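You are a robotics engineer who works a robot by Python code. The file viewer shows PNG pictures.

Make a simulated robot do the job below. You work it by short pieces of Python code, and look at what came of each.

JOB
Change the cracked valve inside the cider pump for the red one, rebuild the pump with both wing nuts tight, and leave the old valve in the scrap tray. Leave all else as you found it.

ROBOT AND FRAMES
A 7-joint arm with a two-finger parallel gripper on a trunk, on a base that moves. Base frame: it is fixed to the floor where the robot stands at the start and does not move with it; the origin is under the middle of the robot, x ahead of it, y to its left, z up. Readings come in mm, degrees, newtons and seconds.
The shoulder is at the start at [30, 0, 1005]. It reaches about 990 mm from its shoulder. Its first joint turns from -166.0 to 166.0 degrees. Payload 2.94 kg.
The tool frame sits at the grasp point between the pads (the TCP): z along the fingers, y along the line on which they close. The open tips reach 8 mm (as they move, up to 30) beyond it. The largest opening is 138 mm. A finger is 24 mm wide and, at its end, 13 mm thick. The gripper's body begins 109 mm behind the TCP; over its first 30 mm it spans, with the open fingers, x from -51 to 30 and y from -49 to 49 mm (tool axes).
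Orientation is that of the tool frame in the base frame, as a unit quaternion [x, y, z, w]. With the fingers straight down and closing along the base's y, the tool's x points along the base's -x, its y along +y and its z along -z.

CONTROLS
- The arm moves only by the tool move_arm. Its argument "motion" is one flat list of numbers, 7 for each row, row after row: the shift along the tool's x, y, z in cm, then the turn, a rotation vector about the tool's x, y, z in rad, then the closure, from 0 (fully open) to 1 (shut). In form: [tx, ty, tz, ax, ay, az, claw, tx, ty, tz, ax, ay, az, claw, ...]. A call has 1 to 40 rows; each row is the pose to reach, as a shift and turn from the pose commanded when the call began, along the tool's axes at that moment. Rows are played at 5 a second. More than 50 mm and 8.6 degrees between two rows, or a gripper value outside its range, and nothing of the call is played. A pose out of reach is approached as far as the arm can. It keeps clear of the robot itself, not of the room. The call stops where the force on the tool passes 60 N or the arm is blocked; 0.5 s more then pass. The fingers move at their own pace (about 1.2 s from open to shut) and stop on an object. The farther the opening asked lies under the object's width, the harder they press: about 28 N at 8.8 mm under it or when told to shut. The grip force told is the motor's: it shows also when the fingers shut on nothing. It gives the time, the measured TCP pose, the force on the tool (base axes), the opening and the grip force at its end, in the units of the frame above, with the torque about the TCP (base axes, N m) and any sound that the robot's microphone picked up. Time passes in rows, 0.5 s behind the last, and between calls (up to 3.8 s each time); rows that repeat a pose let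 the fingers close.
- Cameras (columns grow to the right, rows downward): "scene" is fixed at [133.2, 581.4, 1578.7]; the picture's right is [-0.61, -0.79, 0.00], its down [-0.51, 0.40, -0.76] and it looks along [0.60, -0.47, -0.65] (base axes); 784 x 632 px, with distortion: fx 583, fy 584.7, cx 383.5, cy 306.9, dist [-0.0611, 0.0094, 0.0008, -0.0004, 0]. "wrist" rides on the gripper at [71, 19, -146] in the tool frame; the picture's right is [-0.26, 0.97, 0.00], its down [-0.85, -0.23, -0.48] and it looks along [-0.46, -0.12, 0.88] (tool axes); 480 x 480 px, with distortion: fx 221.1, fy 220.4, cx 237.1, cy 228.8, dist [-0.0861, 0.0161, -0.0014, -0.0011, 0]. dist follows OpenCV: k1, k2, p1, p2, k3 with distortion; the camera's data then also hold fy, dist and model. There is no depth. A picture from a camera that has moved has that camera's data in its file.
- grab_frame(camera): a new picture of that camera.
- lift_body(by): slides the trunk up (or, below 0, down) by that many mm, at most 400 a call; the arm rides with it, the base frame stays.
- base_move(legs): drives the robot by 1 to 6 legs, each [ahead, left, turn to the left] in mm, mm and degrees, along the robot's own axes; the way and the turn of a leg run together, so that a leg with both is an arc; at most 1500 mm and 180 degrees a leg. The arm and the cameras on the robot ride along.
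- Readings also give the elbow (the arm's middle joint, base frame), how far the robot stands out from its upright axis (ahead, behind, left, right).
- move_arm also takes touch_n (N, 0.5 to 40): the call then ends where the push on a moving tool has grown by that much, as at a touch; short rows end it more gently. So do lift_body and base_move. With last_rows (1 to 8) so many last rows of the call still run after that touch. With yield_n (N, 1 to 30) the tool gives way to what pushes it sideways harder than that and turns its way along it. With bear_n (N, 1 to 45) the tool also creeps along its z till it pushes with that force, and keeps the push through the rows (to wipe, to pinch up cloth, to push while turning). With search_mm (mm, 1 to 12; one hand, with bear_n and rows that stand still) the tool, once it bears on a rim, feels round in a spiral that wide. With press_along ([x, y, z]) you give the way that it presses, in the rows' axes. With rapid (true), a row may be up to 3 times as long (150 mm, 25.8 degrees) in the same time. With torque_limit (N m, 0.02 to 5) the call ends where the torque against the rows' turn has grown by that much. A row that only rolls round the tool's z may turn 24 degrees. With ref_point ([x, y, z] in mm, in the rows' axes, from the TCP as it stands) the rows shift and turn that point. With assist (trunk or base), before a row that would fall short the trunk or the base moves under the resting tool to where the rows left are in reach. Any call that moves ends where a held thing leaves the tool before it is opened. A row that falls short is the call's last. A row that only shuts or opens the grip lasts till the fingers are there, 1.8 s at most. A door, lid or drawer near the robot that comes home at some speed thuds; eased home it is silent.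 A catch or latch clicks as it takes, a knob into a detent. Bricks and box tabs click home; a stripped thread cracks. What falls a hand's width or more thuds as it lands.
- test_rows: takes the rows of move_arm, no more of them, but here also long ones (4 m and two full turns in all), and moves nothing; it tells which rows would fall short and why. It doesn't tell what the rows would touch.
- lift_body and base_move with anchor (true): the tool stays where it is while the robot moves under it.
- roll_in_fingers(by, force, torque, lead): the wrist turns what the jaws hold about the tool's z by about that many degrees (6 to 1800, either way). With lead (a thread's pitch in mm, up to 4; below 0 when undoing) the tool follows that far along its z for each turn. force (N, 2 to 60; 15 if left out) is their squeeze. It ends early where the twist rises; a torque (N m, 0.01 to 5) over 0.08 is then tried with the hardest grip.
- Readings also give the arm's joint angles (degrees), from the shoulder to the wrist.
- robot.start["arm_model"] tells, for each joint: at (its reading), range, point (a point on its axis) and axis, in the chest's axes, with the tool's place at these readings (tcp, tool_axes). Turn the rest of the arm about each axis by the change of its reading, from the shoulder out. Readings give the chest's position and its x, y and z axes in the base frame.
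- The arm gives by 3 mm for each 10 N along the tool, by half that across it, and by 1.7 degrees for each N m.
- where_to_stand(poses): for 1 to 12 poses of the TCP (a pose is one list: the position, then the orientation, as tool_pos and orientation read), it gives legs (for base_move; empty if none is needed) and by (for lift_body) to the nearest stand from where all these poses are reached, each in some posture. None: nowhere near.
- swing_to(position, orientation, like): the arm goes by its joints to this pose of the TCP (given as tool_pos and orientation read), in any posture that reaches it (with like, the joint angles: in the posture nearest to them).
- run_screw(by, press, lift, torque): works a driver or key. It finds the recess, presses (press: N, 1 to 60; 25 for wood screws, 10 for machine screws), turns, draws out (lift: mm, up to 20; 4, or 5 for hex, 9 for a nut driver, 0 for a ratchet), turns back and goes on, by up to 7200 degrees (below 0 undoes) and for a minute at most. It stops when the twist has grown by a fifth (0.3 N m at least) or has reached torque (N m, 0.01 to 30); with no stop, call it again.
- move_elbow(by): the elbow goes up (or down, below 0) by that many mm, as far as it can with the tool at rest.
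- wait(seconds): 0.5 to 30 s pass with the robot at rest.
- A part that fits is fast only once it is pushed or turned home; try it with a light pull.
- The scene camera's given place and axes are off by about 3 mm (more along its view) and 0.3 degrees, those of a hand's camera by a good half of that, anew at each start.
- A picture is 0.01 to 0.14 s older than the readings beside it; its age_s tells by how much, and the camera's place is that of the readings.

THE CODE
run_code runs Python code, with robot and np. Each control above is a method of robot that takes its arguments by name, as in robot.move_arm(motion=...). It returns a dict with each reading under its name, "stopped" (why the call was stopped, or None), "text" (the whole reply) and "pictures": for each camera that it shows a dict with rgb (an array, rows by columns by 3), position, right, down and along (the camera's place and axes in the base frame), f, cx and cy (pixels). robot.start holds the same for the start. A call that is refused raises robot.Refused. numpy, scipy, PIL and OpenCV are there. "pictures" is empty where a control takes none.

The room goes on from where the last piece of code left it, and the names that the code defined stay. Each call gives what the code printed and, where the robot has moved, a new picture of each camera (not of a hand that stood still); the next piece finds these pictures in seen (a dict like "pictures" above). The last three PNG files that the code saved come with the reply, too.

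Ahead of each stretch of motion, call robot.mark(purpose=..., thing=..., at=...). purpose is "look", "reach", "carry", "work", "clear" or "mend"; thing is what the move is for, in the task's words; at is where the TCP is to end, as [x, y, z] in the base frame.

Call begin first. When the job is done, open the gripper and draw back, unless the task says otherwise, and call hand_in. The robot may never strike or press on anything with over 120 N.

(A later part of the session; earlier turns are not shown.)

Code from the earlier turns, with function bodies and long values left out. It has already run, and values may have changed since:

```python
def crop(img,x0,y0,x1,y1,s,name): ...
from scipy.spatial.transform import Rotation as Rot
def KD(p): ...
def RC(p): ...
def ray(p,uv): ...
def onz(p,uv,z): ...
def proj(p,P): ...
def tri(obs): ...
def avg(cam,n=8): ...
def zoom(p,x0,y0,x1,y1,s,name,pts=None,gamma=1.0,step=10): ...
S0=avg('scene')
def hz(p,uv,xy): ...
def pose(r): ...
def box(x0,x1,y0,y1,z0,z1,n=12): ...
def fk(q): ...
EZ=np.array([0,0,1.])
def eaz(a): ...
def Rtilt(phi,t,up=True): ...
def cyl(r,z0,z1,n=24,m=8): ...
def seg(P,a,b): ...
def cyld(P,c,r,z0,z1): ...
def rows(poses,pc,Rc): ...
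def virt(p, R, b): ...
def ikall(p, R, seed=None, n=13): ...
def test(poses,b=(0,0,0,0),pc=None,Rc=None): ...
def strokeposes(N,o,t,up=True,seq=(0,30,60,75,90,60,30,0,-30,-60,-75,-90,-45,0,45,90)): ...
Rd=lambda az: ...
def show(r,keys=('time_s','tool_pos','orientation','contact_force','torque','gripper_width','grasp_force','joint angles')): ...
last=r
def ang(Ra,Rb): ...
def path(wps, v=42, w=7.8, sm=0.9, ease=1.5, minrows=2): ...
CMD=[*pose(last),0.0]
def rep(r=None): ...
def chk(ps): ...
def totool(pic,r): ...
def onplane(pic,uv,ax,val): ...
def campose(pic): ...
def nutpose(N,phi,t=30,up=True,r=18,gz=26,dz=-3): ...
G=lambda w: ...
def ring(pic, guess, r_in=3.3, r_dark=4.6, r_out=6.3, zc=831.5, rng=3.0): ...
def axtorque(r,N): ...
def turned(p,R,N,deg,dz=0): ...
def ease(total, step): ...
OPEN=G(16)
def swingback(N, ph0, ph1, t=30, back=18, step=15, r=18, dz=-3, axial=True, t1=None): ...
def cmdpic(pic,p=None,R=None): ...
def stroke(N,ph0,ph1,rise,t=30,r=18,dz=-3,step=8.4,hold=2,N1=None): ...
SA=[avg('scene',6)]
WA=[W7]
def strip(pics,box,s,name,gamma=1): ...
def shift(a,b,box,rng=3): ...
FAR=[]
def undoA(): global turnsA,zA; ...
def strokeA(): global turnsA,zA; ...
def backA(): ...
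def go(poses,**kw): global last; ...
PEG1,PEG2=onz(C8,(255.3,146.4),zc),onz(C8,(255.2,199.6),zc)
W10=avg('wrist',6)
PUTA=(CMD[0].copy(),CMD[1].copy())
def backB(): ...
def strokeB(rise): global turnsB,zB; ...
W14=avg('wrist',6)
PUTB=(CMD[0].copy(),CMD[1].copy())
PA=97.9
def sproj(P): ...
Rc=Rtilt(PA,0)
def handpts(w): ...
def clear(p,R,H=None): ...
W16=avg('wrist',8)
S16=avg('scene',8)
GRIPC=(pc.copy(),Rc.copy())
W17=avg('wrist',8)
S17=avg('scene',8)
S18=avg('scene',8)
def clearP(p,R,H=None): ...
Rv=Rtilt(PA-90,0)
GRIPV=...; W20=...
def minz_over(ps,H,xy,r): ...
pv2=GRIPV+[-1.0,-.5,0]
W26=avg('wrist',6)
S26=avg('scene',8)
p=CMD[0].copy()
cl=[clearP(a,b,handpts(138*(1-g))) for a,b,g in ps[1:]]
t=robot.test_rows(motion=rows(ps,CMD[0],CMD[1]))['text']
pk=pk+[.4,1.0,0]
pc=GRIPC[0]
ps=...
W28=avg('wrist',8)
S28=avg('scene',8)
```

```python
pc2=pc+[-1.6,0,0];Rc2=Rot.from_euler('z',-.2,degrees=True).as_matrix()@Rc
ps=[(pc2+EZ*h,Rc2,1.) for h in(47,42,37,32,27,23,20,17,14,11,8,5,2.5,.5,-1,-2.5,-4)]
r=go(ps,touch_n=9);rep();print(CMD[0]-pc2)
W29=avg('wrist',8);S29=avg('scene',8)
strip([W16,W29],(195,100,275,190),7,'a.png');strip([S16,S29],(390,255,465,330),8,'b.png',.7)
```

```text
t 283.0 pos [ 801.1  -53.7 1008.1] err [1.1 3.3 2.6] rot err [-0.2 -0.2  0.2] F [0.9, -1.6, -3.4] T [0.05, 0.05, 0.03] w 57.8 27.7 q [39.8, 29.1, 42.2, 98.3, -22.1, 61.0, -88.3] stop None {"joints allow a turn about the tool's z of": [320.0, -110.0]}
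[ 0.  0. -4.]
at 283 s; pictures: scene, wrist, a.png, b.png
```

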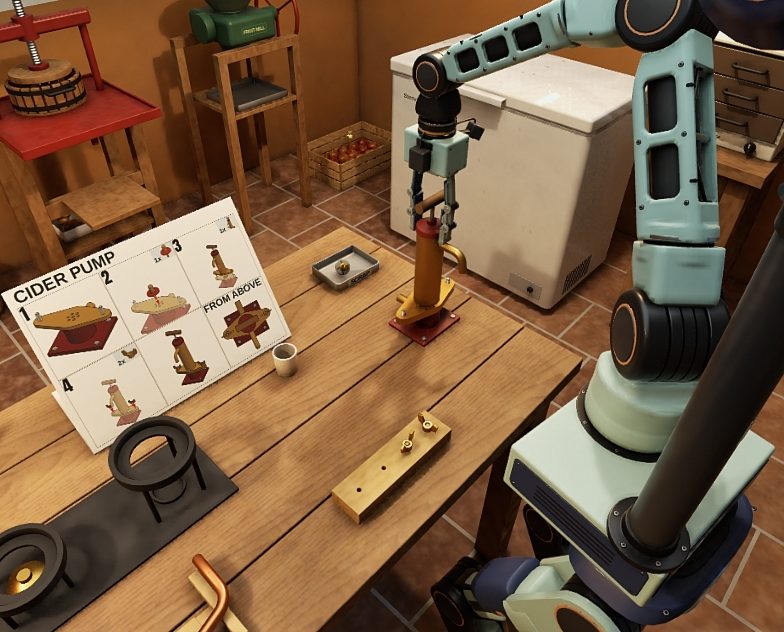

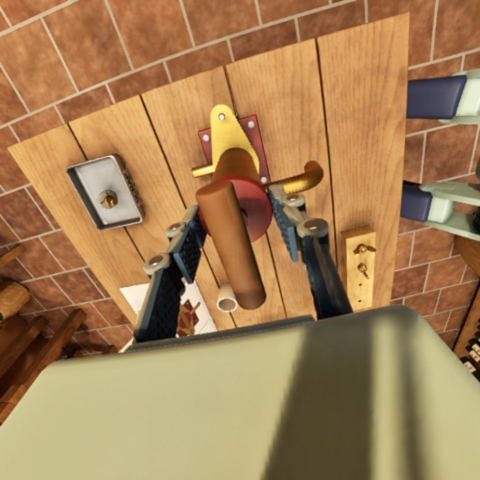

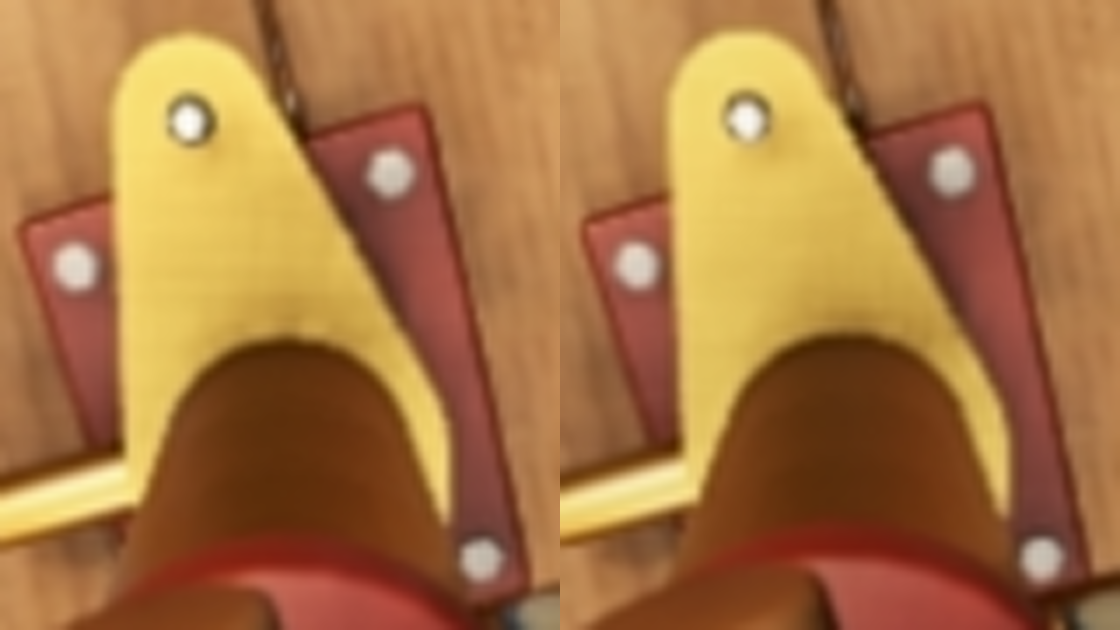

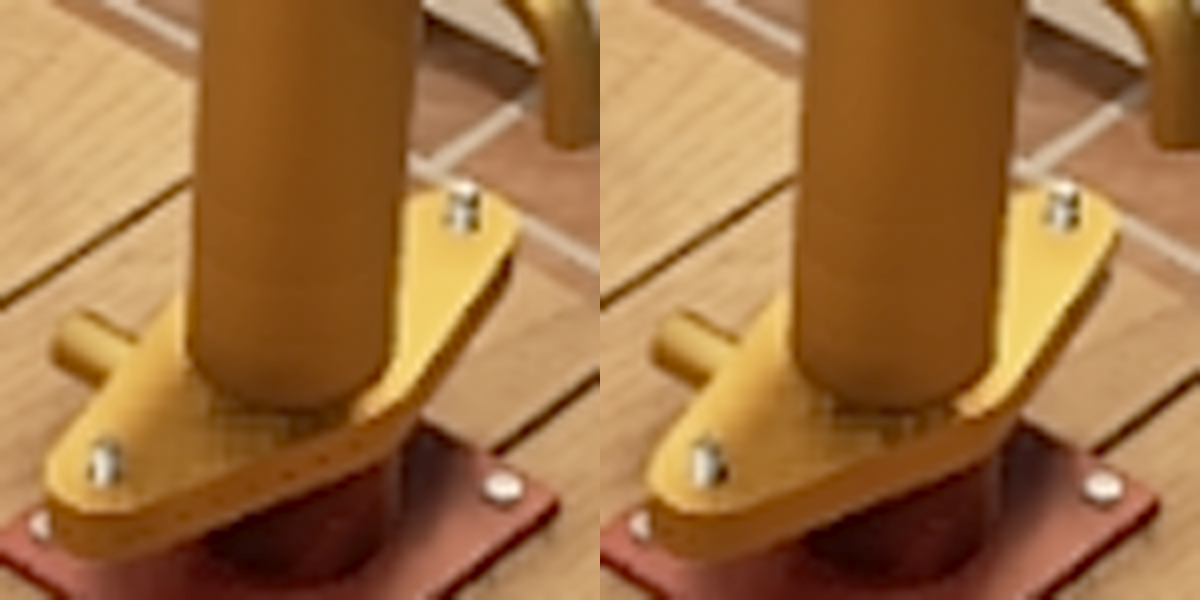

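```python
C14=cmdpic(W14,*PUTB)
a=onz(C14,(270.5,180),808);b=onz(C14,(317,152.5),808);azA=np.degrees(np.arctan2(*(b-a)[1::-1]));print('nut A wings',azA,(a+b)/2,onz(C14,(291.8,169.5),798))
p=CMD[0]+EZ*3;pa_,Ra_=PUTA
preA=pa_+EZ*2-Ra_[:,2]*26
ps=[(p,Rc2,1.),(p,Rc2,G(86))]+path([(p,Rc2,G(86)),(p+EZ*44,Rc2,G(86),22),(p+EZ*48+eaz(PA)*80,Rc2,G(80),36),(np.array([660,170,960.]),Rtilt(108,18),G(30)),(preA+[10,0,30],Ra_,OPEN),(preA,Ra_,OPEN,20)],sm=.8)
cl=[clear(a,b,handpts(138*(1-g))) for a,b,g in ps[1:]];print(cl);t=robot.test_rows(motion=rows(ps,CMD[0],CMD[1]))['text'];print(t)
if min(cl)[0]>5 and t.startswith('every'):
    robot.mark(purpose='clear',thing='pump barrel',at=list(map(float,p+EZ*44)))
    robot.mark(purpose='reach',thing='left wing nut',at=list(map(float,pa_)))
    r=go(ps[1:]);rep()
    W30=avg('wrist',6);C30=cmdpic(W30);S30=avg('scene',6)
    c=ring(C30,PEG2,r_dark=4.0,zc=799,rng=4);print(c)
    zoom(W30,195,120,285,220,9,'a.png',pts=proj(C30,[c[0]]),step=10)
```

```text
nut A wings 114.49450441722708 [563.6 190.7 808. ] [563.3 190.4 798. ]
[(9.7, 'spout'), (12.7, 'cap'), (13.8, 'cap'), (25.5, 'cap'), (29.4, 'handle'), (32.8, 'handle'), (49.0, 'handle'), (76.2, 'handle'), (111.8, 'handle'), (147.7, 'handle'), (177.5, 'handle'), (209.8, 'handle'), (243.3, 'handle'), (273.3, 'spout'), (299.3, 'spout'), (315.8, 'spout'), (322.6, 'spout'), (324.4, 'spout')]
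every row is in reach
t 288.0 pos [547.1 234.1 847.2] err [0.4 1.4 2.2] rot err [0.2 0.3 0. ] F [0.4, 0.4, -0.1] T [-0.02, 0.02, 0.02] w 16.3 0.1 q [-29.0, 42.2, 38.6, 124.2, -55.0, 61.6, -2.7] stop None {"joints allow a turn about the tool's z of": [240.0, -180.0]}
(array([562.8, 192.6, 799. ]), np.float64(106.4))
at 288 s; pictures: scene, wrist, a.png
```

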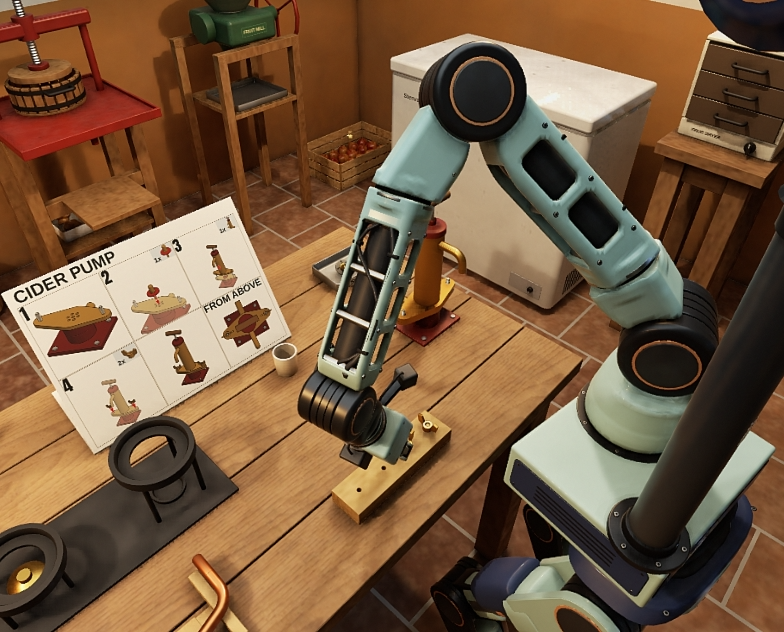

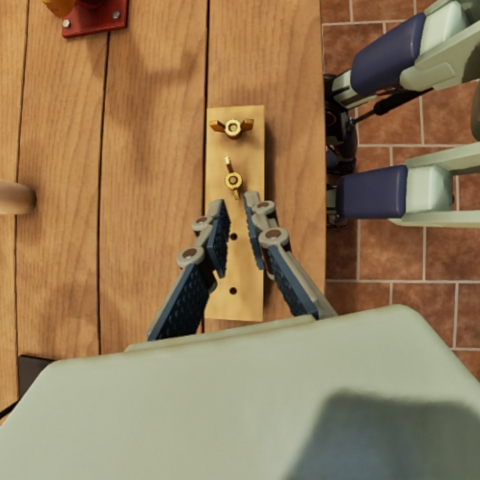

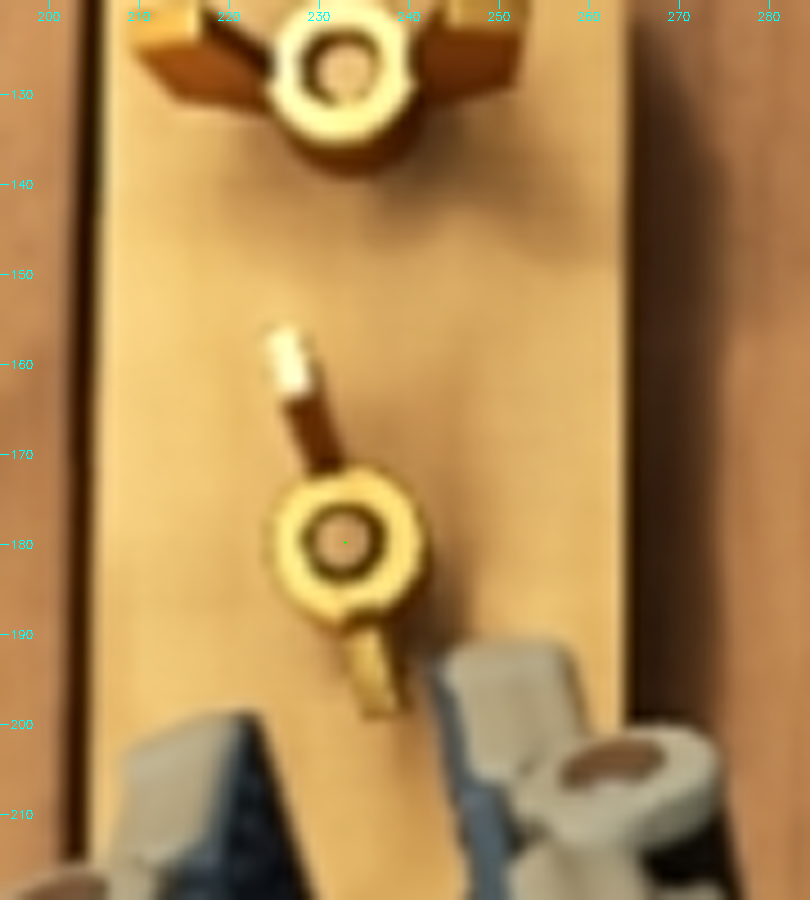

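```python
def resync(W=None,r=None):
    r=r or last;W=W or avg('wrist',1);p,R=pose(r);pc_,Rc_=campose(W)
    print('resync',p-CMD[0],pc_-CMD[0],np.degrees(Rot.from_matrix(Rc_@CMD[1].T).as_rotvec()))
    CMD[0]=(p+pc_)/2;CMD[1]=Rot.from_matrix([R,Rc_]).mean().as_matrix()
BIAS=np.zeros(3)
resync(W30);C30=cmdpic(W30)
c=ring(C30,PEG2,r_dark=4.0,zc=797.5,rng=4)[0]
a=onz(C30,(226,156),807);b=onz(C30,(237.3,199),807);az=np.degrees(np.arctan2(*(b-a)[1::-1]));print(c,az)
def unbias(c,phi): return c+eaz(phi+90)*.8+eaz(phi)*.4
PHA=float(az)+1.0
NR=unbias(c,PHA);NR[2]=821.3-19.5
pa,Ra=nutpose(NR,PHA);print(pa)
ps=path([tuple(CMD),(pa-Ra[:,2]*12,Ra,OPEN,12),(pa,Ra,OPEN,8)],sm=.5)
r=go(ps,touch_n=5);rep()
W31=avg('wrist',4)
if not r['stopped']:
    r=go([(pa,Ra,1.)]*2);rep()
W32=avg('wrist',6)
strip([W10,W31,W32],(210,150,255,220),9,'a.png')
```

```text
resync [0.4 1.4 2.2] [0.9 0.7 1.4] [0.  0.2 0.2]
[564.  193.1 797.5] 113.37279610353936
[550.3 221.4 821.3]
STOP stopped in row 4: the force on the tool changed by as much as was asked; the commanded pose now lies on the row's line, as far along as the tool got
t 290.0 pos [547.4 223.5 821.4] err [-2.6  1.4 -1.3] rot err [-0.2 -0.1  0.2] F [0.9, -0.1, 2.0] T [0.01, -0.01, 0.01] w 16.3 0.1 q [-30.6, 44.8, 35.8, 126.0, -60.1, 58.7, -0.1] stop stopped in row 4: the force on the tool changed by as much as was asked; the commanded pose now lies on the row's line, as far along as the tool got {"joints allow a turn about the tool's z of": [250.0, -180.0], 'stopped in row 4': "the force on the tool changed by as much as was asked; the commanded pose now lies on the row's line, as far along as the tool got"}
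at 290 s; pictures: scene, wrist, a.png
```

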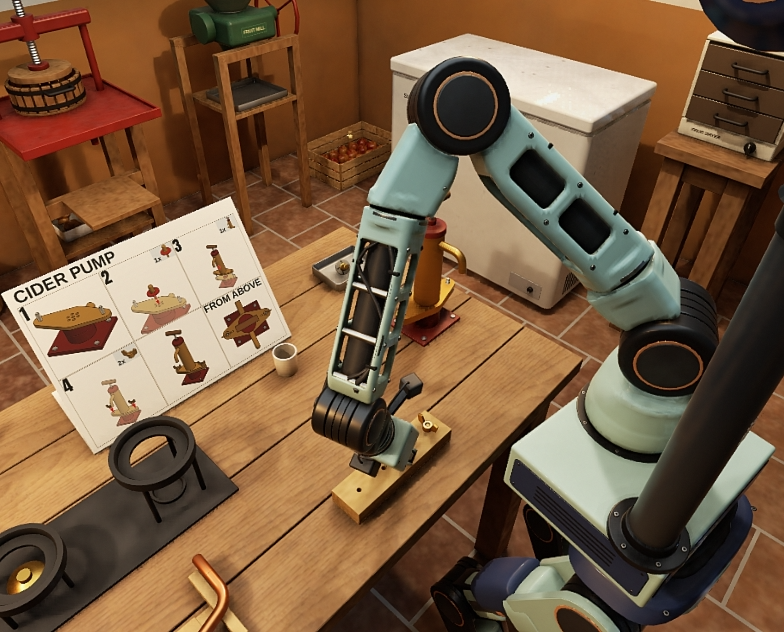

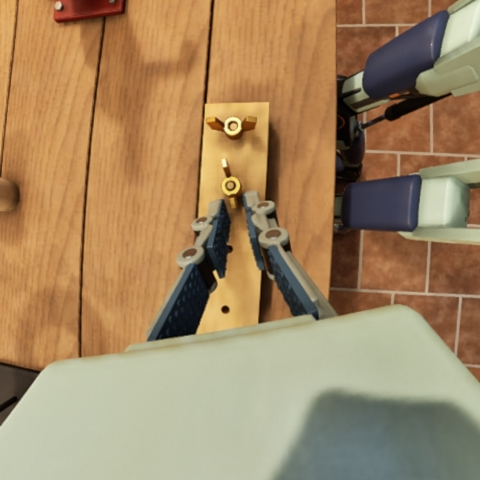

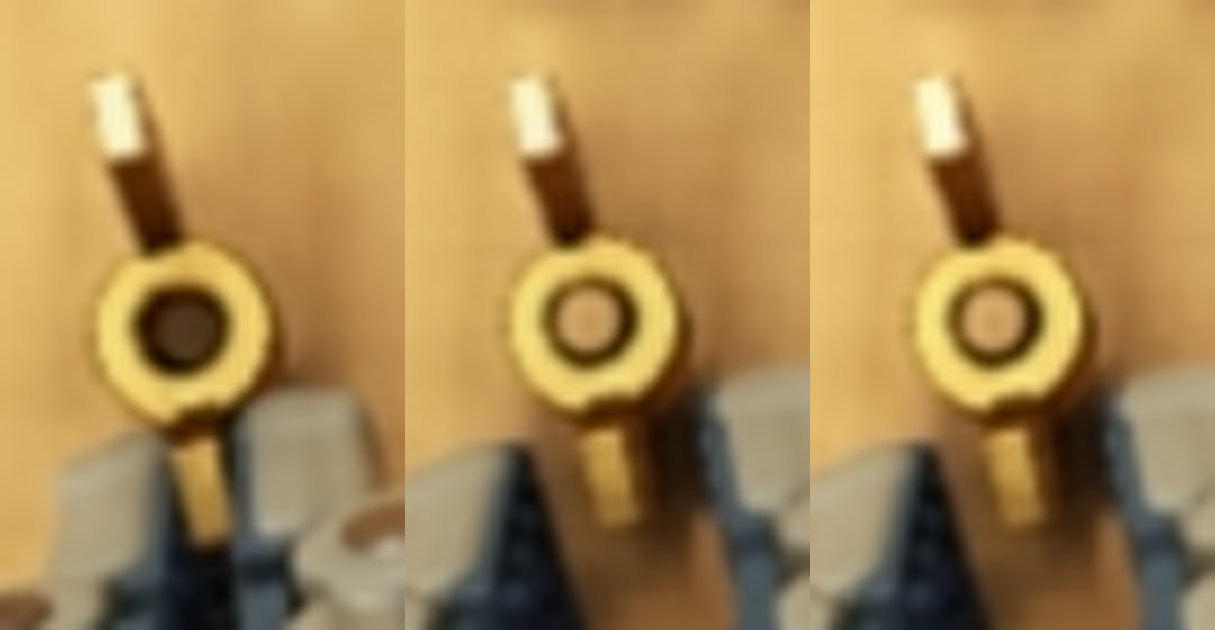

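```python
pa=CMD[0]+EZ*1.0;Ra=CMD[1].copy();print(pa)
r=go([(pa,Ra,OPEN),(pa,Ra,1.),(pa,Ra,1.)]);rep()
W33=avg('wrist',6);C33=cmdpic(W33)
nh=ring(C33,NR,r_dark=4.0,zc=798.5,rng=3)[0];NHA=Ra.T@(nh-pa);print(nh,NHA)
OA=97.9;STA=np.array([790.5,13.0,832.])
def holdpose(P,phi,NH): 
    R=Rtilt(phi,30);return np.array(P)-R@NH,R
preS=holdpose(STA+[-6,20,30],OA+90,NHA)
robot.mark(purpose='carry',thing='left wing nut',at=list(map(float,holdpose(STA+EZ*5,OA+90,NHA)[0])))
ps=path([(pa,Ra,1.),(pa+EZ*20,Ra,1.,8),(*holdpose([620,170,850],125,NHA),1.),(*holdpose([755,65,872],172,NHA),1.),(*preS,1.,20)],sm=.8)
print(np.array([q[0]-pa for q in ps[:6]]),min(clear(a,b,handpts(4)) for a,b,g in ps));t=robot.test_rows(motion=rows(ps,CMD[0],CMD[1]))['text'];print(t)
if t.startswith('every') and r['gripper_width']>2:
    r=go(ps);rep()
    W34=avg('wrist',8);C34=cmdpic(W34);S34=avg('scene',8);print(campose(W34)[0]-CMD[0])
    zoom(W34,205,150,285,220,11,'a.png',pts=proj(C34,[STA,CMD[0]+CMD[1]@NHA]),step=5);zoom(S34,375,280,425,330,16,'b.png',gamma=.7,step=5)
    strip([W33,W34],(210,150,255,220),9,'c.png')
```

```text
[550.  222.1 823.7]
t 291.0 pos [548.1 223.8 820.4] err [-1.9  1.7 -3.3] rot err [-0.2 -0.1  0.2] F [0.5, -0.3, 0.6] T [0.02, -0.04, -0.02] w 4.1 25.8 q [-30.4, 44.7, 35.8, 126.0, -60.1, 58.8, -0.3] stop None {'mean force': [0.18, -0.4, 0.59], "joints allow a turn about the tool's z of": [250.0, -180.0]}
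[564.3 193.  798.5] [15.4 -1.1 38.1]
[[  0.   -0.    1.9]
 [  0.   -0.    8.4]
 [  1.5  -0.8  16.6]
 [ 16.5  -8.6  29.8]
 [ 45.3 -25.2  46.8]
 [ 67.6 -44.1  54.4]] (30.2, 'handle')
every row is in reach
t 294.5 pos [752.5  28.3 887.1] err [-0.   0.8 -0.1] rot err [-0.3 -0.4  0.1] F [-0.3, 0.4, -0.1] T [-0.01, 0.05, 0.03] w 4.1 25.2 q [30.2, 24.3, 32.2, 140.7, -148.3, 13.8, -44.7] stop None {"joints allow a turn about the tool's z of": [300.0, -140.0]}
[ 1.   1.9 -1.3]
at 294 s; pictures: scene, wrist, a.png, b.png, c.png
```

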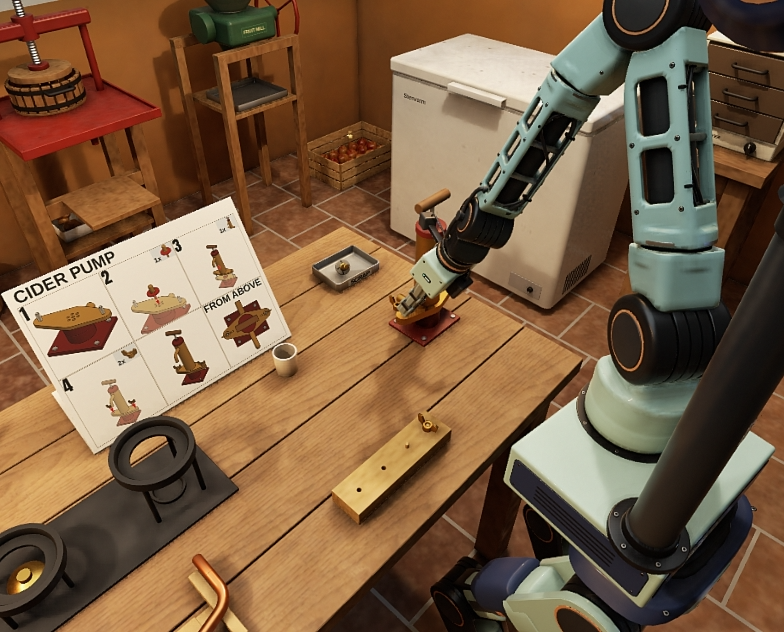

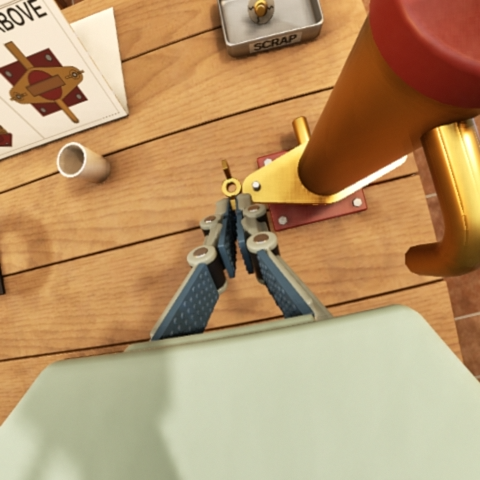

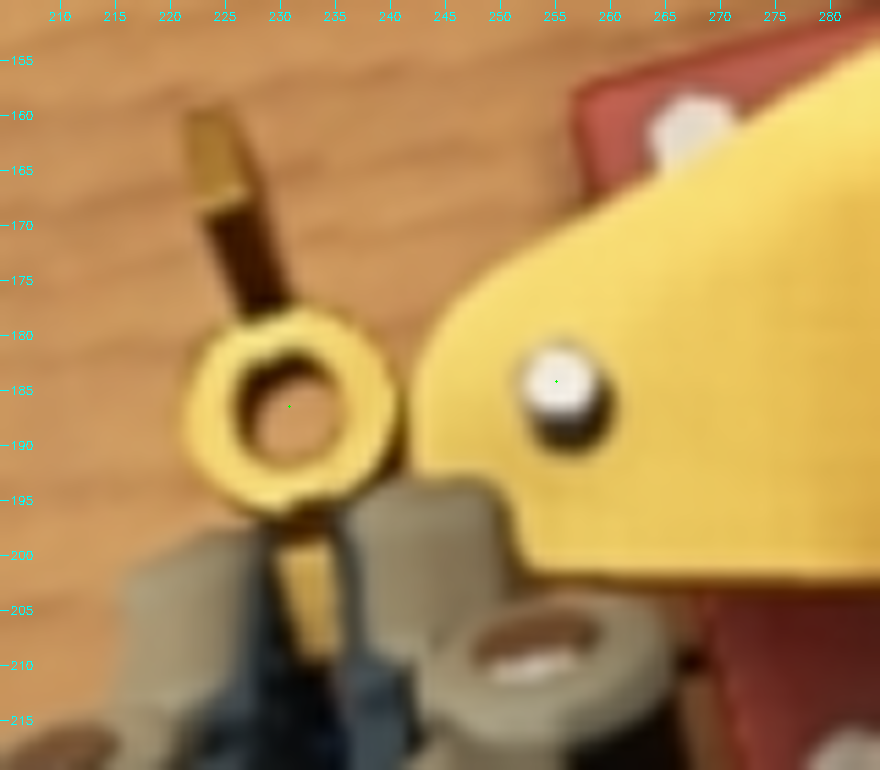

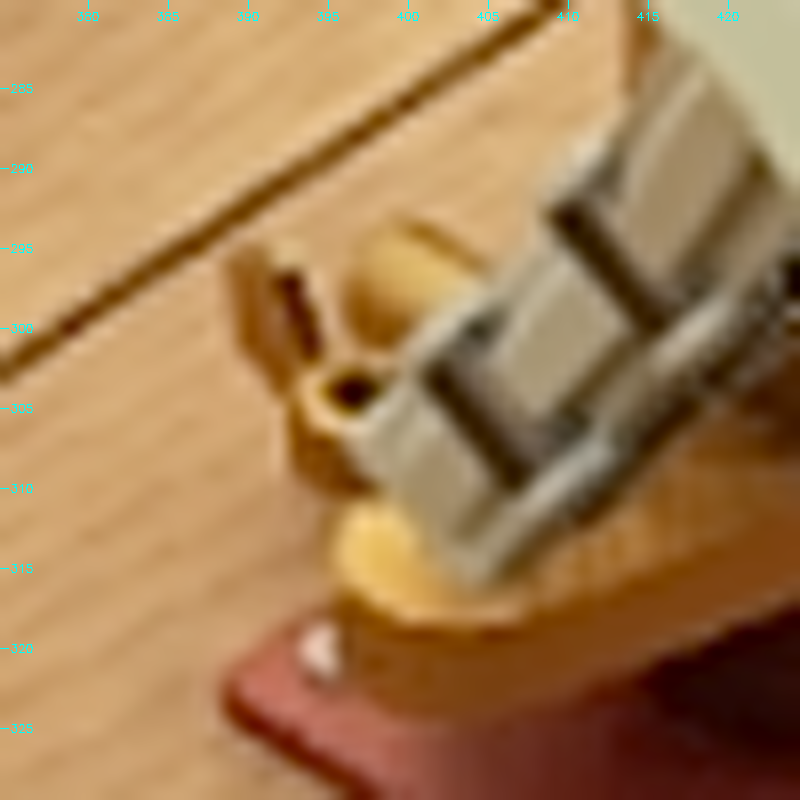

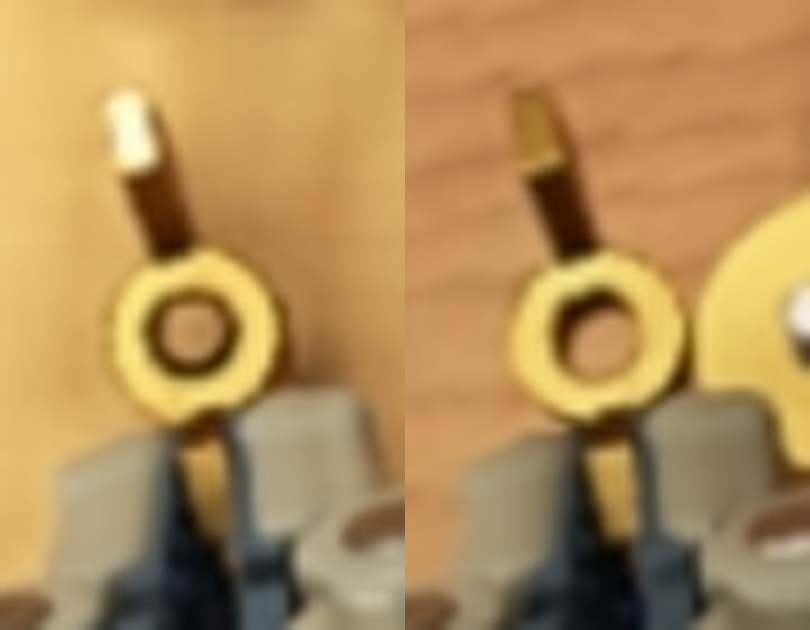

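```python
st=onz(C34,(255.4,184.3),832.);nh=onz(C34,(230.9,186.8),862.5);print(st,nh)
NHA=CMD[1].T@(nh-CMD[0]);pS,RS=holdpose(st,OA+90,NHA)   # hub top level with stud top
ps=path([tuple(CMD),(pS+EZ*21,RS,1.,14),(pS+EZ*13,RS,1.,5)],sm=.5)+[(pS+EZ*h,RS,1.) for h in(11,9,7.5,6,4.5,3,1.5,0,-1)]
print([clear(a,b,handpts(4)) for a,b,g in ps][-3:])
r=go(ps,touch_n=5);rep();print(CMD[0]-pS)
W35=avg('wrist',8);S35=avg('scene',8)
strip([WA[-2],WA[-1],W35],(212,152,252,215),10,'a.png');strip([SA[-2],SA[-1],S35],(390,285,422,328),13,'b.png',.7)
```

```text
[790.4  12.7 832. ] [784.1  32.9 862.5]
[(13.6, 'spout'), (13.6, 'spout'), (13.6, 'spout')]
STOP stopped in row 10: the force on the tool changed by as much as was asked; the commanded pose now lies on the row's line, as far along as the tool got
t 297.3 pos [758.6   9.2 862.9] err [-0.2  1.9  0. ] rot err [-0.4 -0.4 -0.1] F [0.4, 0.1, -0.9] T [0.01, 0.0, 0.04] w 4.1 25.1 q [38.7, 31.9, 37.6, 139.4, -146.6, 18.4, -53.2] stop stopped in row 10: the force on the tool changed by as much as was asked; the commanded pose now lies on the row's line, as far along as the tool got {"joints allow a turn about the tool's z of": [300.0, -140.0], 'stopped in row 10': "the force on the tool changed by as much as was asked; the commanded pose now lies on the row's line, as far along as the tool got"}
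[0.  0.  6.2]
at 297 s; pictures: scene, wrist, a.png, b.png
```

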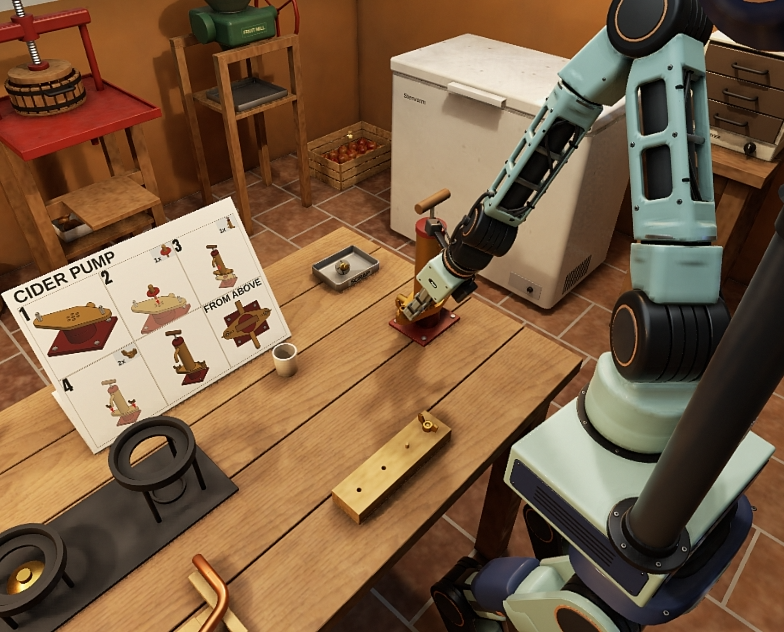

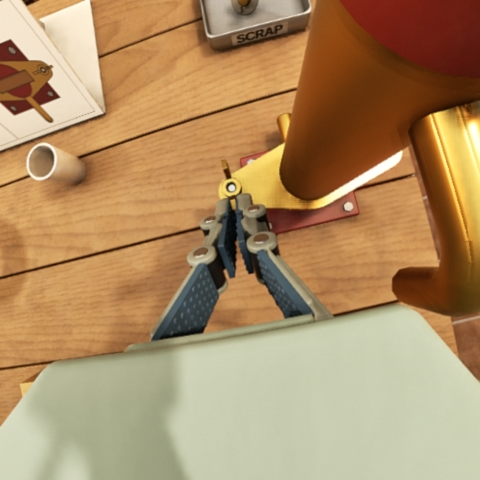

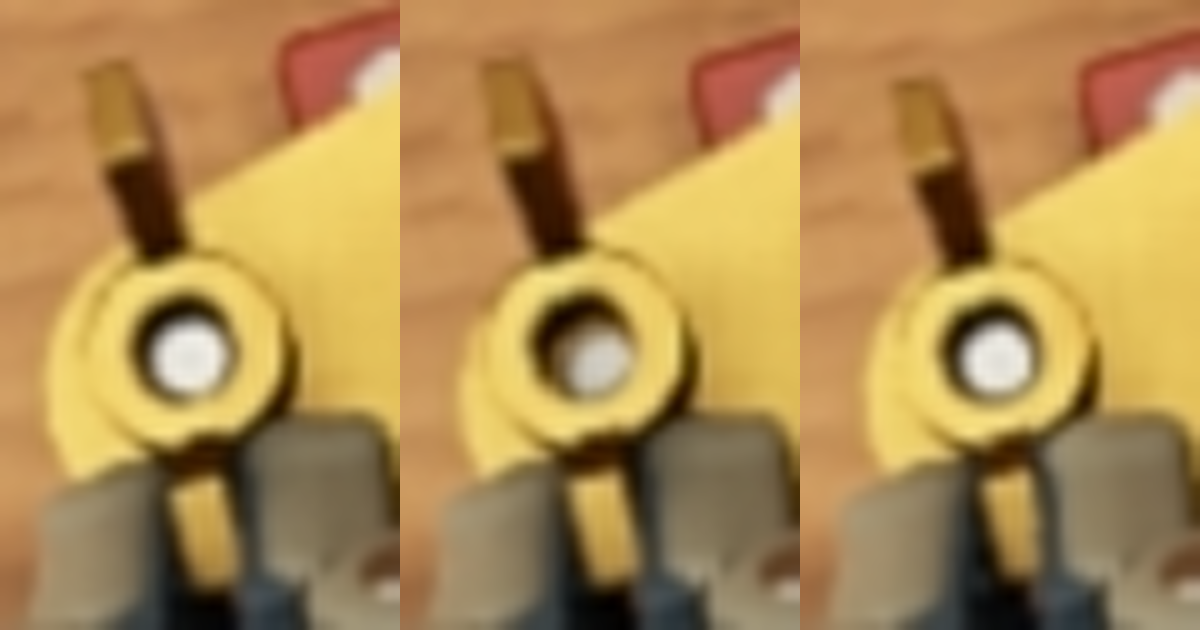

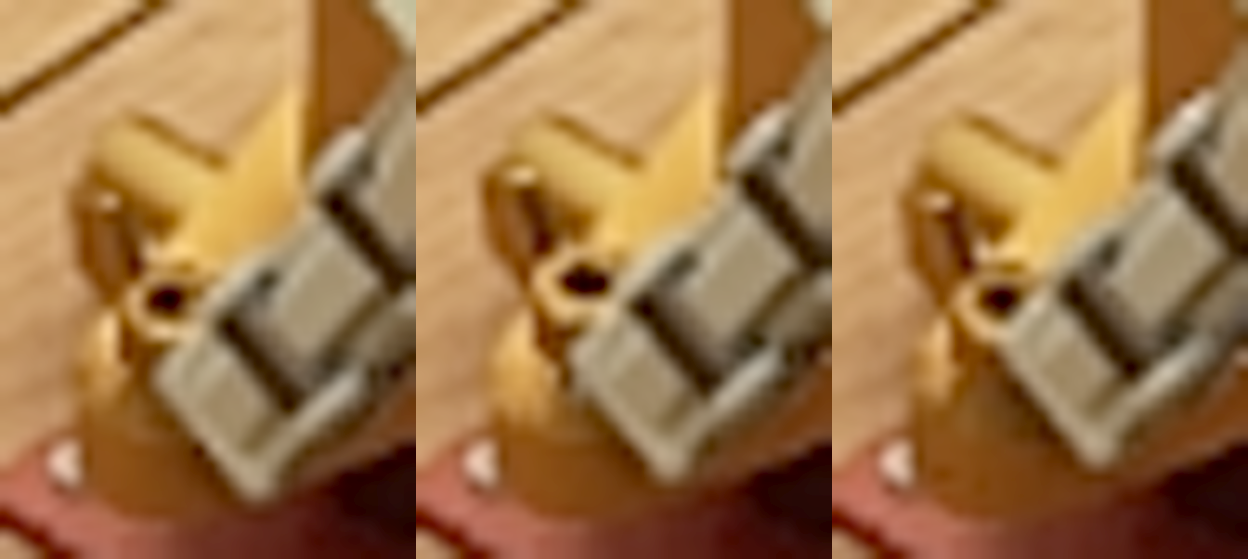

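```python
p,R=CMD[0].copy(),CMD[1].copy()
Nn=p+R[:,2]*26-eaz(OA+90)*18+EZ*3;print(Nn)
Nf=Nn+[0,-.8,0]
ps=[(*nutpose(Nn-EZ*1.1,OA+90),1.)]
for d_ in ease(-180,7.5):
    f=d_/-180;ps.append((*nutpose(Nn+(Nf-Nn)*f-EZ*(1.1+.65*f),OA+90+d_),1.))
ps+=[ps[-1]]*2
robot.mark(purpose='work',thing='left wing nut',at=list(map(float,ps[-1][0])))
r=go(ps,touch_n=22);rep();print('tau',axtorque(r,Nf))
W36=avg('wrist',6);S36=avg('scene',8)
if not r['stopped']:
    q=(*nutpose(Nf+EZ*1.8,OA-90),1.)
    r=go([(*nutpose(Nf,OA-90),1.)]+[q]*4);rep()
    W37=avg('wrist',6);S37=avg('scene',8)
    strip([W35,W36,W37],(212,152,252,215),10,'a.png');strip([S35,S36,S37],(390,285,422,328),13,'b.png',.7)
```

```text
[789.5  11.6 843.4]
t 303.2 pos [822.   17.8 862.4] err [1.8 2.8 1.2] rot err [ 0.1 -0.5  0. ] F [9.6, 1.1, 0.0] T [0.06, -0.13, 0.02] w 4.1 25.8 q [12.4, 64.2, 28.9, 62.7, -25.5, 89.0, 8.1] stop None {'mean force': [9.9, 1.43, 0.6], "joints allow a turn about the tool's z of": [200.0, -200.0]}
tau -0.011903284731106707
t 304.3 pos [822.   17.8 862.4] err [ 1.8  2.8 -2.3] rot err [ 0.  -0.6  0.1] F [9.8, 1.3, -6.1] T [0.02, -0.16, 0.01] w 4.1 25.8 q [12.4, 64.0, 28.8, 63.0, -25.5, 88.8, 8.1] stop None {'mean force': [9.78, 2.87, -6.3], "joints allow a turn about the tool's z of": [200.0, -200.0]}
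at 304 s; pictures: scene, wrist, a.png, b.png
```

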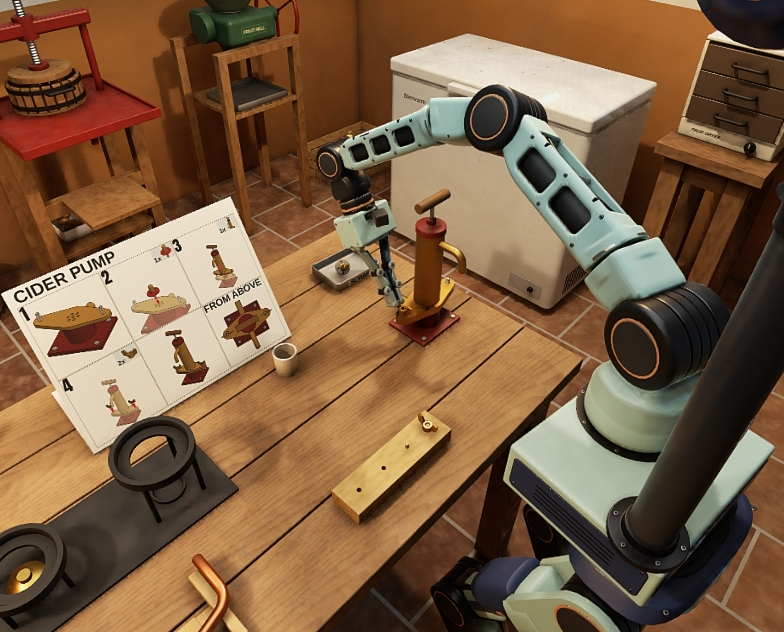

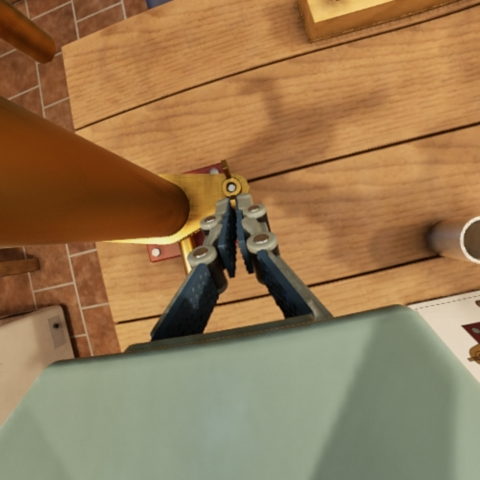

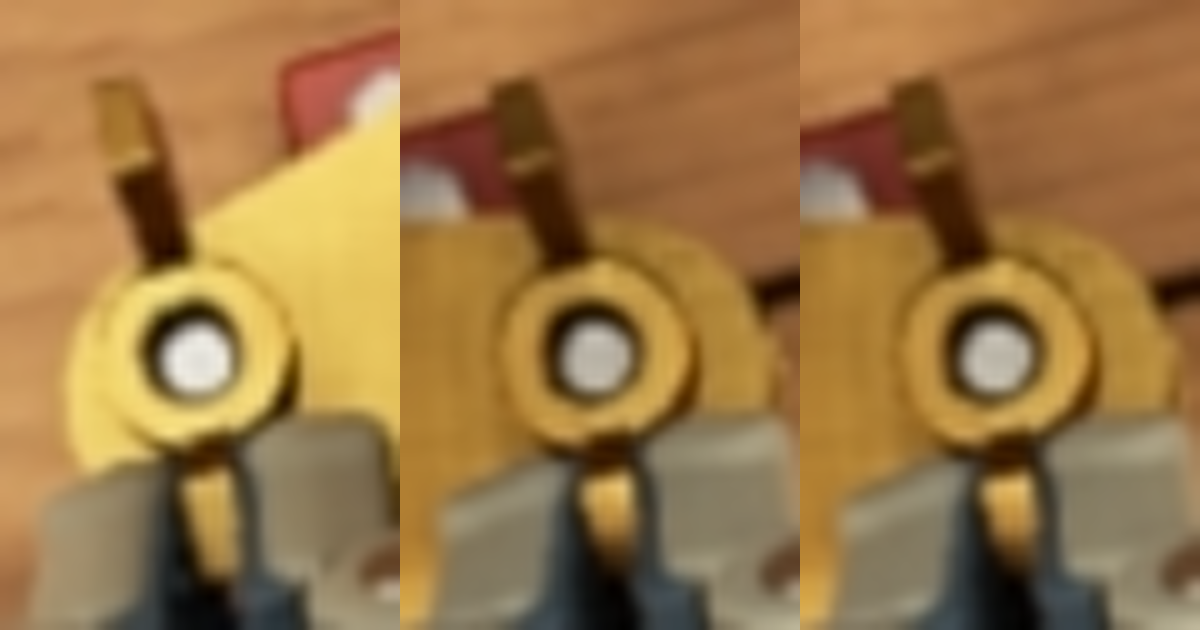

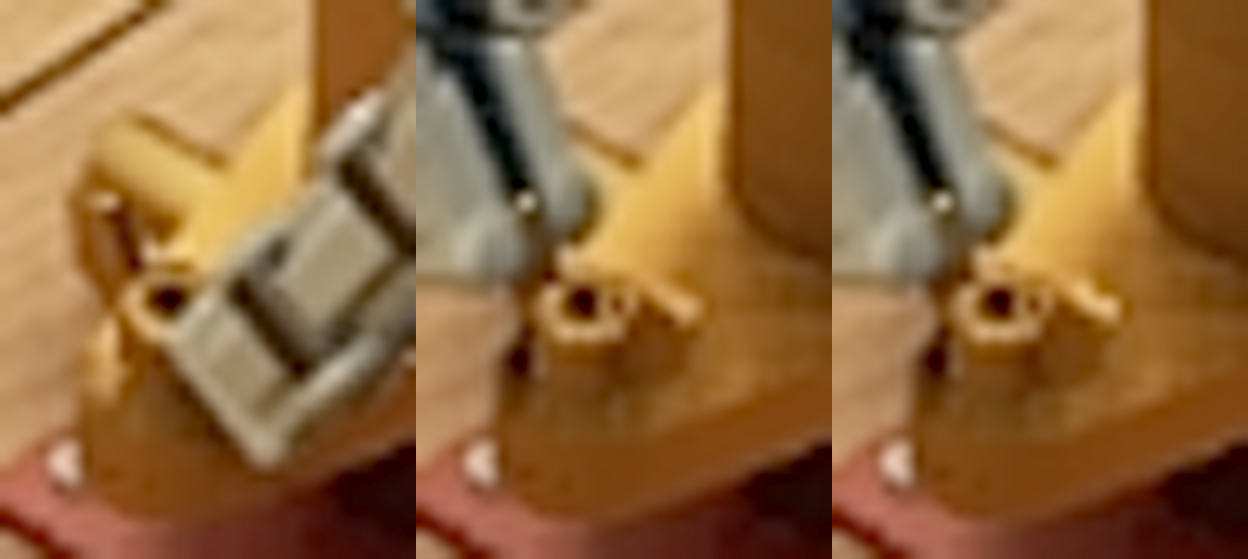

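```python
AX_={'A':dict(n=np.array([790.4,11.9]),f=np.array([790.4,11.4]),z=835.5,o=OA,name='left wing nut',deg=180)}
DZ=-1
def back_on(k):
    s=AX_[k];o=s['o'];xy=s['n']
    ps=swingback(np.r_[xy,s['z']],o-90,o+90,dz=DZ,back=17)
    if s['deg']==180:  # first grip was higher on the wing
        ps[1]=(ps[1][0]+EZ*5,*ps[1][1:]);ps[2]=(ps[2][0]+EZ*2,*ps[2][1:])
    robot.mark(purpose='reach',thing=s['name'],at=list(map(float,ps[-1][0])))
    r=go(ps,rapid=True)
    W=avg('wrist',3);FAR.append(W);c=ring(cmdpic(W),xy,r_dark=4.2,zc=s['z'])
    print('regrip',c[0][:2]-xy,c[1],np.array(r['tool_pos'])-CMD[0],r['contact_force'],r['joint angles'])
    if r['stopped'] or np.linalg.norm(r['contact_force'])>4 or np.linalg.norm(c[0][:2]-xy)>3.2: rep();return False
    return True
def stroke_on(k,deg=180):
    s=AX_[k];o=s['o'];f=deg/180
    ps=stroke(np.r_[s['n'],s['z']],o+90,o+90-deg,-.63*f,dz=DZ,hold=0,N1=np.r_[s['n']+(s['f']-s['n'])*f,s['z']])
    robot.mark(purpose='work',thing=s['name'],at=list(map(float,ps[-1][0])))
    r=go(ps,touch_n=22);rep();tau=axtorque(r,np.r_[s['f'],s['z']]);print('   deg',s['deg']+deg,'tau',round(tau,3))
    s['deg']+=deg;s['z']-=.625*f
    SS.append(avg('scene',6));WW.append(avg('wrist',3))
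    return not r['stopped'] and abs(tau)<.2
SS=[S36];WW=[W36]
ok=True
for i in range(2): ok=ok and back_on('A') and stroke_on('A')
strip(WW[-3:],(212,152,252,215),10,'a.png');strip(SS[-3:],(390,285,422,328),13,'b.png',.7)
```

```text
regrip [0.5 1.7] 88.5 [-0.8 -0.8  0.1] [-1.1, 0.2, 0.3] [41.3, 34.6, 39.9, 139.1, -145.6, 20.0, -56.2]
t 315.9 pos [821.3  18.8 857.6] err [0.2 3.1 1.2] rot err [ 0.3 -0.2 -0.1] F [6.1, 0.8, 0.3] T [0.13, -0.25, 0.05] w 3.9 25.5 q [13.6, 65.5, 31.3, 62.5, -27.5, 89.3, 9.2] stop None {"joints allow a turn about the tool's z of": [200.0, -200.0]}
   deg 360 tau 0.03
regrip [0.2 1.3] 91.5 [-1.4  1.5  0.5] [0.6, 0.7, 0.4] [40.3, 34.3, 39.4, 139.2, -144.8, 20.4, -56.0]
t 327.5 pos [822.1  16.7 856.2] err [1.  1.  0.4] rot err [ 0.  -0.3  0.1] F [4.0, -0.1, 0.2] T [0.05, -0.22, 0.02] w 3.8 25.5 q [13.3, 65.5, 31.0, 62.5, -27.5, 89.2, 9.2] stop None {"joints allow a turn about the tool's z of": [200.0, -200.0]}
   deg 540 tau -0.004
at 327 s; pictures: scene, wrist, a.png, b.png
```

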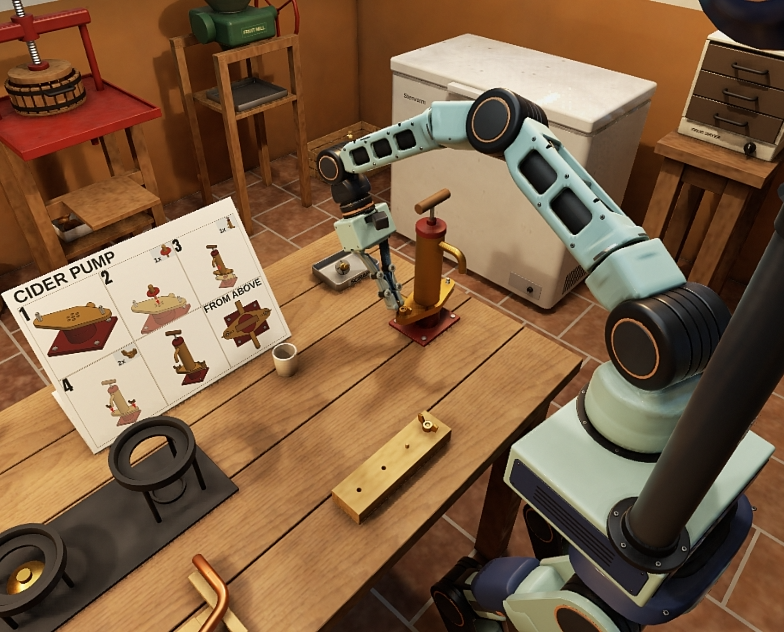

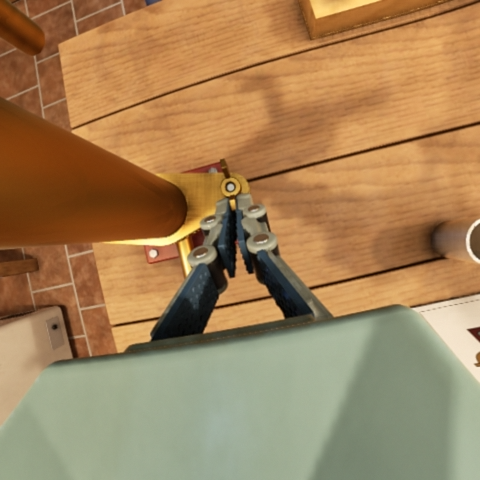

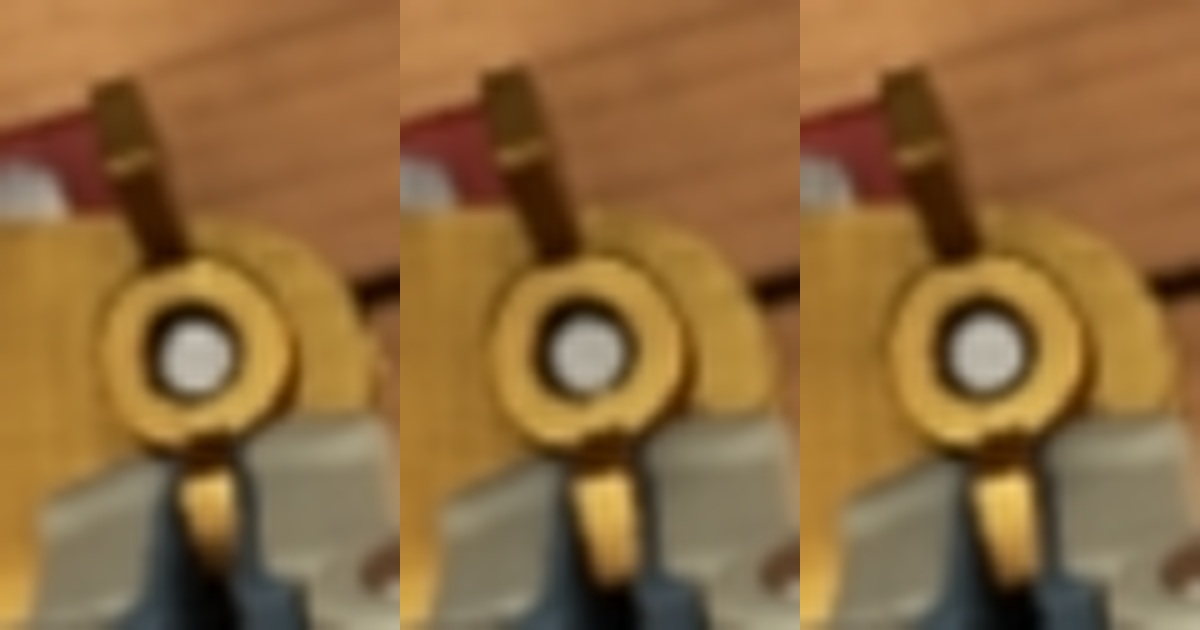

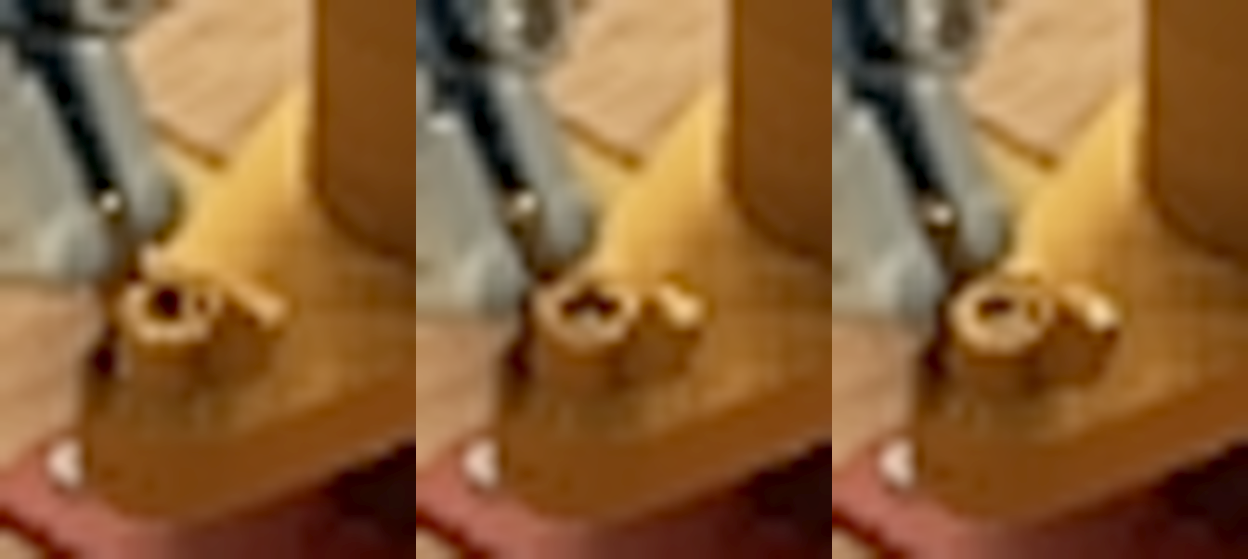

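```python
AX_['A']['f']=np.array([791.1,11.4])
while ok and AX_['A']['deg']<1260: ok=back_on('A') and stroke_on('A')
strip(WW[-3:],(212,152,252,215),10,'a.png');strip(SS[-2:]+[S0],(390,285,422,328),13,'b.png',.7)
```

```text
regrip [1.4 2. ] 93.9 [-1.8  0.7 -0.7] [-0.7, -0.2, 0.7] [40.5, 34.3, 39.3, 139.2, -145.3, 20.1, -55.7]
t 338.3 pos [821.3  19.5 856.1] err [-0.5  3.8  1. ] rot err [-0.  -0.3  0.3] F [4.5, -0.8, -0.8] T [0.05, -0.15, 0.06] w 3.8 25.6 q [13.5, 65.9, 31.7, 62.2, -28.2, 89.4, 9.4] stop None {"joints allow a turn about the tool's z of": [200.0, -200.0]}
   deg 720 tau -0.001
regrip [0.6 1.6] 96.2 [-1.2  1.5 -0.1] [0.5, 0.4, 0.1] [40.4, 34.8, 39.5, 139.1, -144.6, 20.8, -56.5]
t 348.9 pos [821.5  18.  854.4] err [-0.3  2.3 -0.1] rot err [ 0.2 -0.4  0. ] F [5.9, -0.2, -0.8] T [0.04, -0.12, 0.01] w 4.0 25.2 q [13.5, 65.6, 31.2, 62.6, -27.7, 89.1, 9.2] stop None {"joints allow a turn about the tool's z of": [200.0, -200.0]}
   deg 900 tau -0.035
regrip [1.7 3. ] 92.7 [-2.5 -0.2 -0.8] [-0.2, -0.4, 0.2] [40.8, 34.8, 39.3, 139.3, -146.4, 20.6, -55.3]
t 354.5 pos [757.2   7.4 853.7] err [-2.5 -0.2 -0.8] rot err [-0.2 -0.3  0.1] F [-0.2, -0.4, 0.2] T [0.04, 0.0, 0.0] w 16.0 0.1 q [40.8, 34.8, 39.3, 139.3, -146.4, 20.6, -55.3] stop None {"joints allow a turn about the tool's z of": [300.0, -130.0]}
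at 354 s; pictures: scene, wrist, a.png, b.png
```

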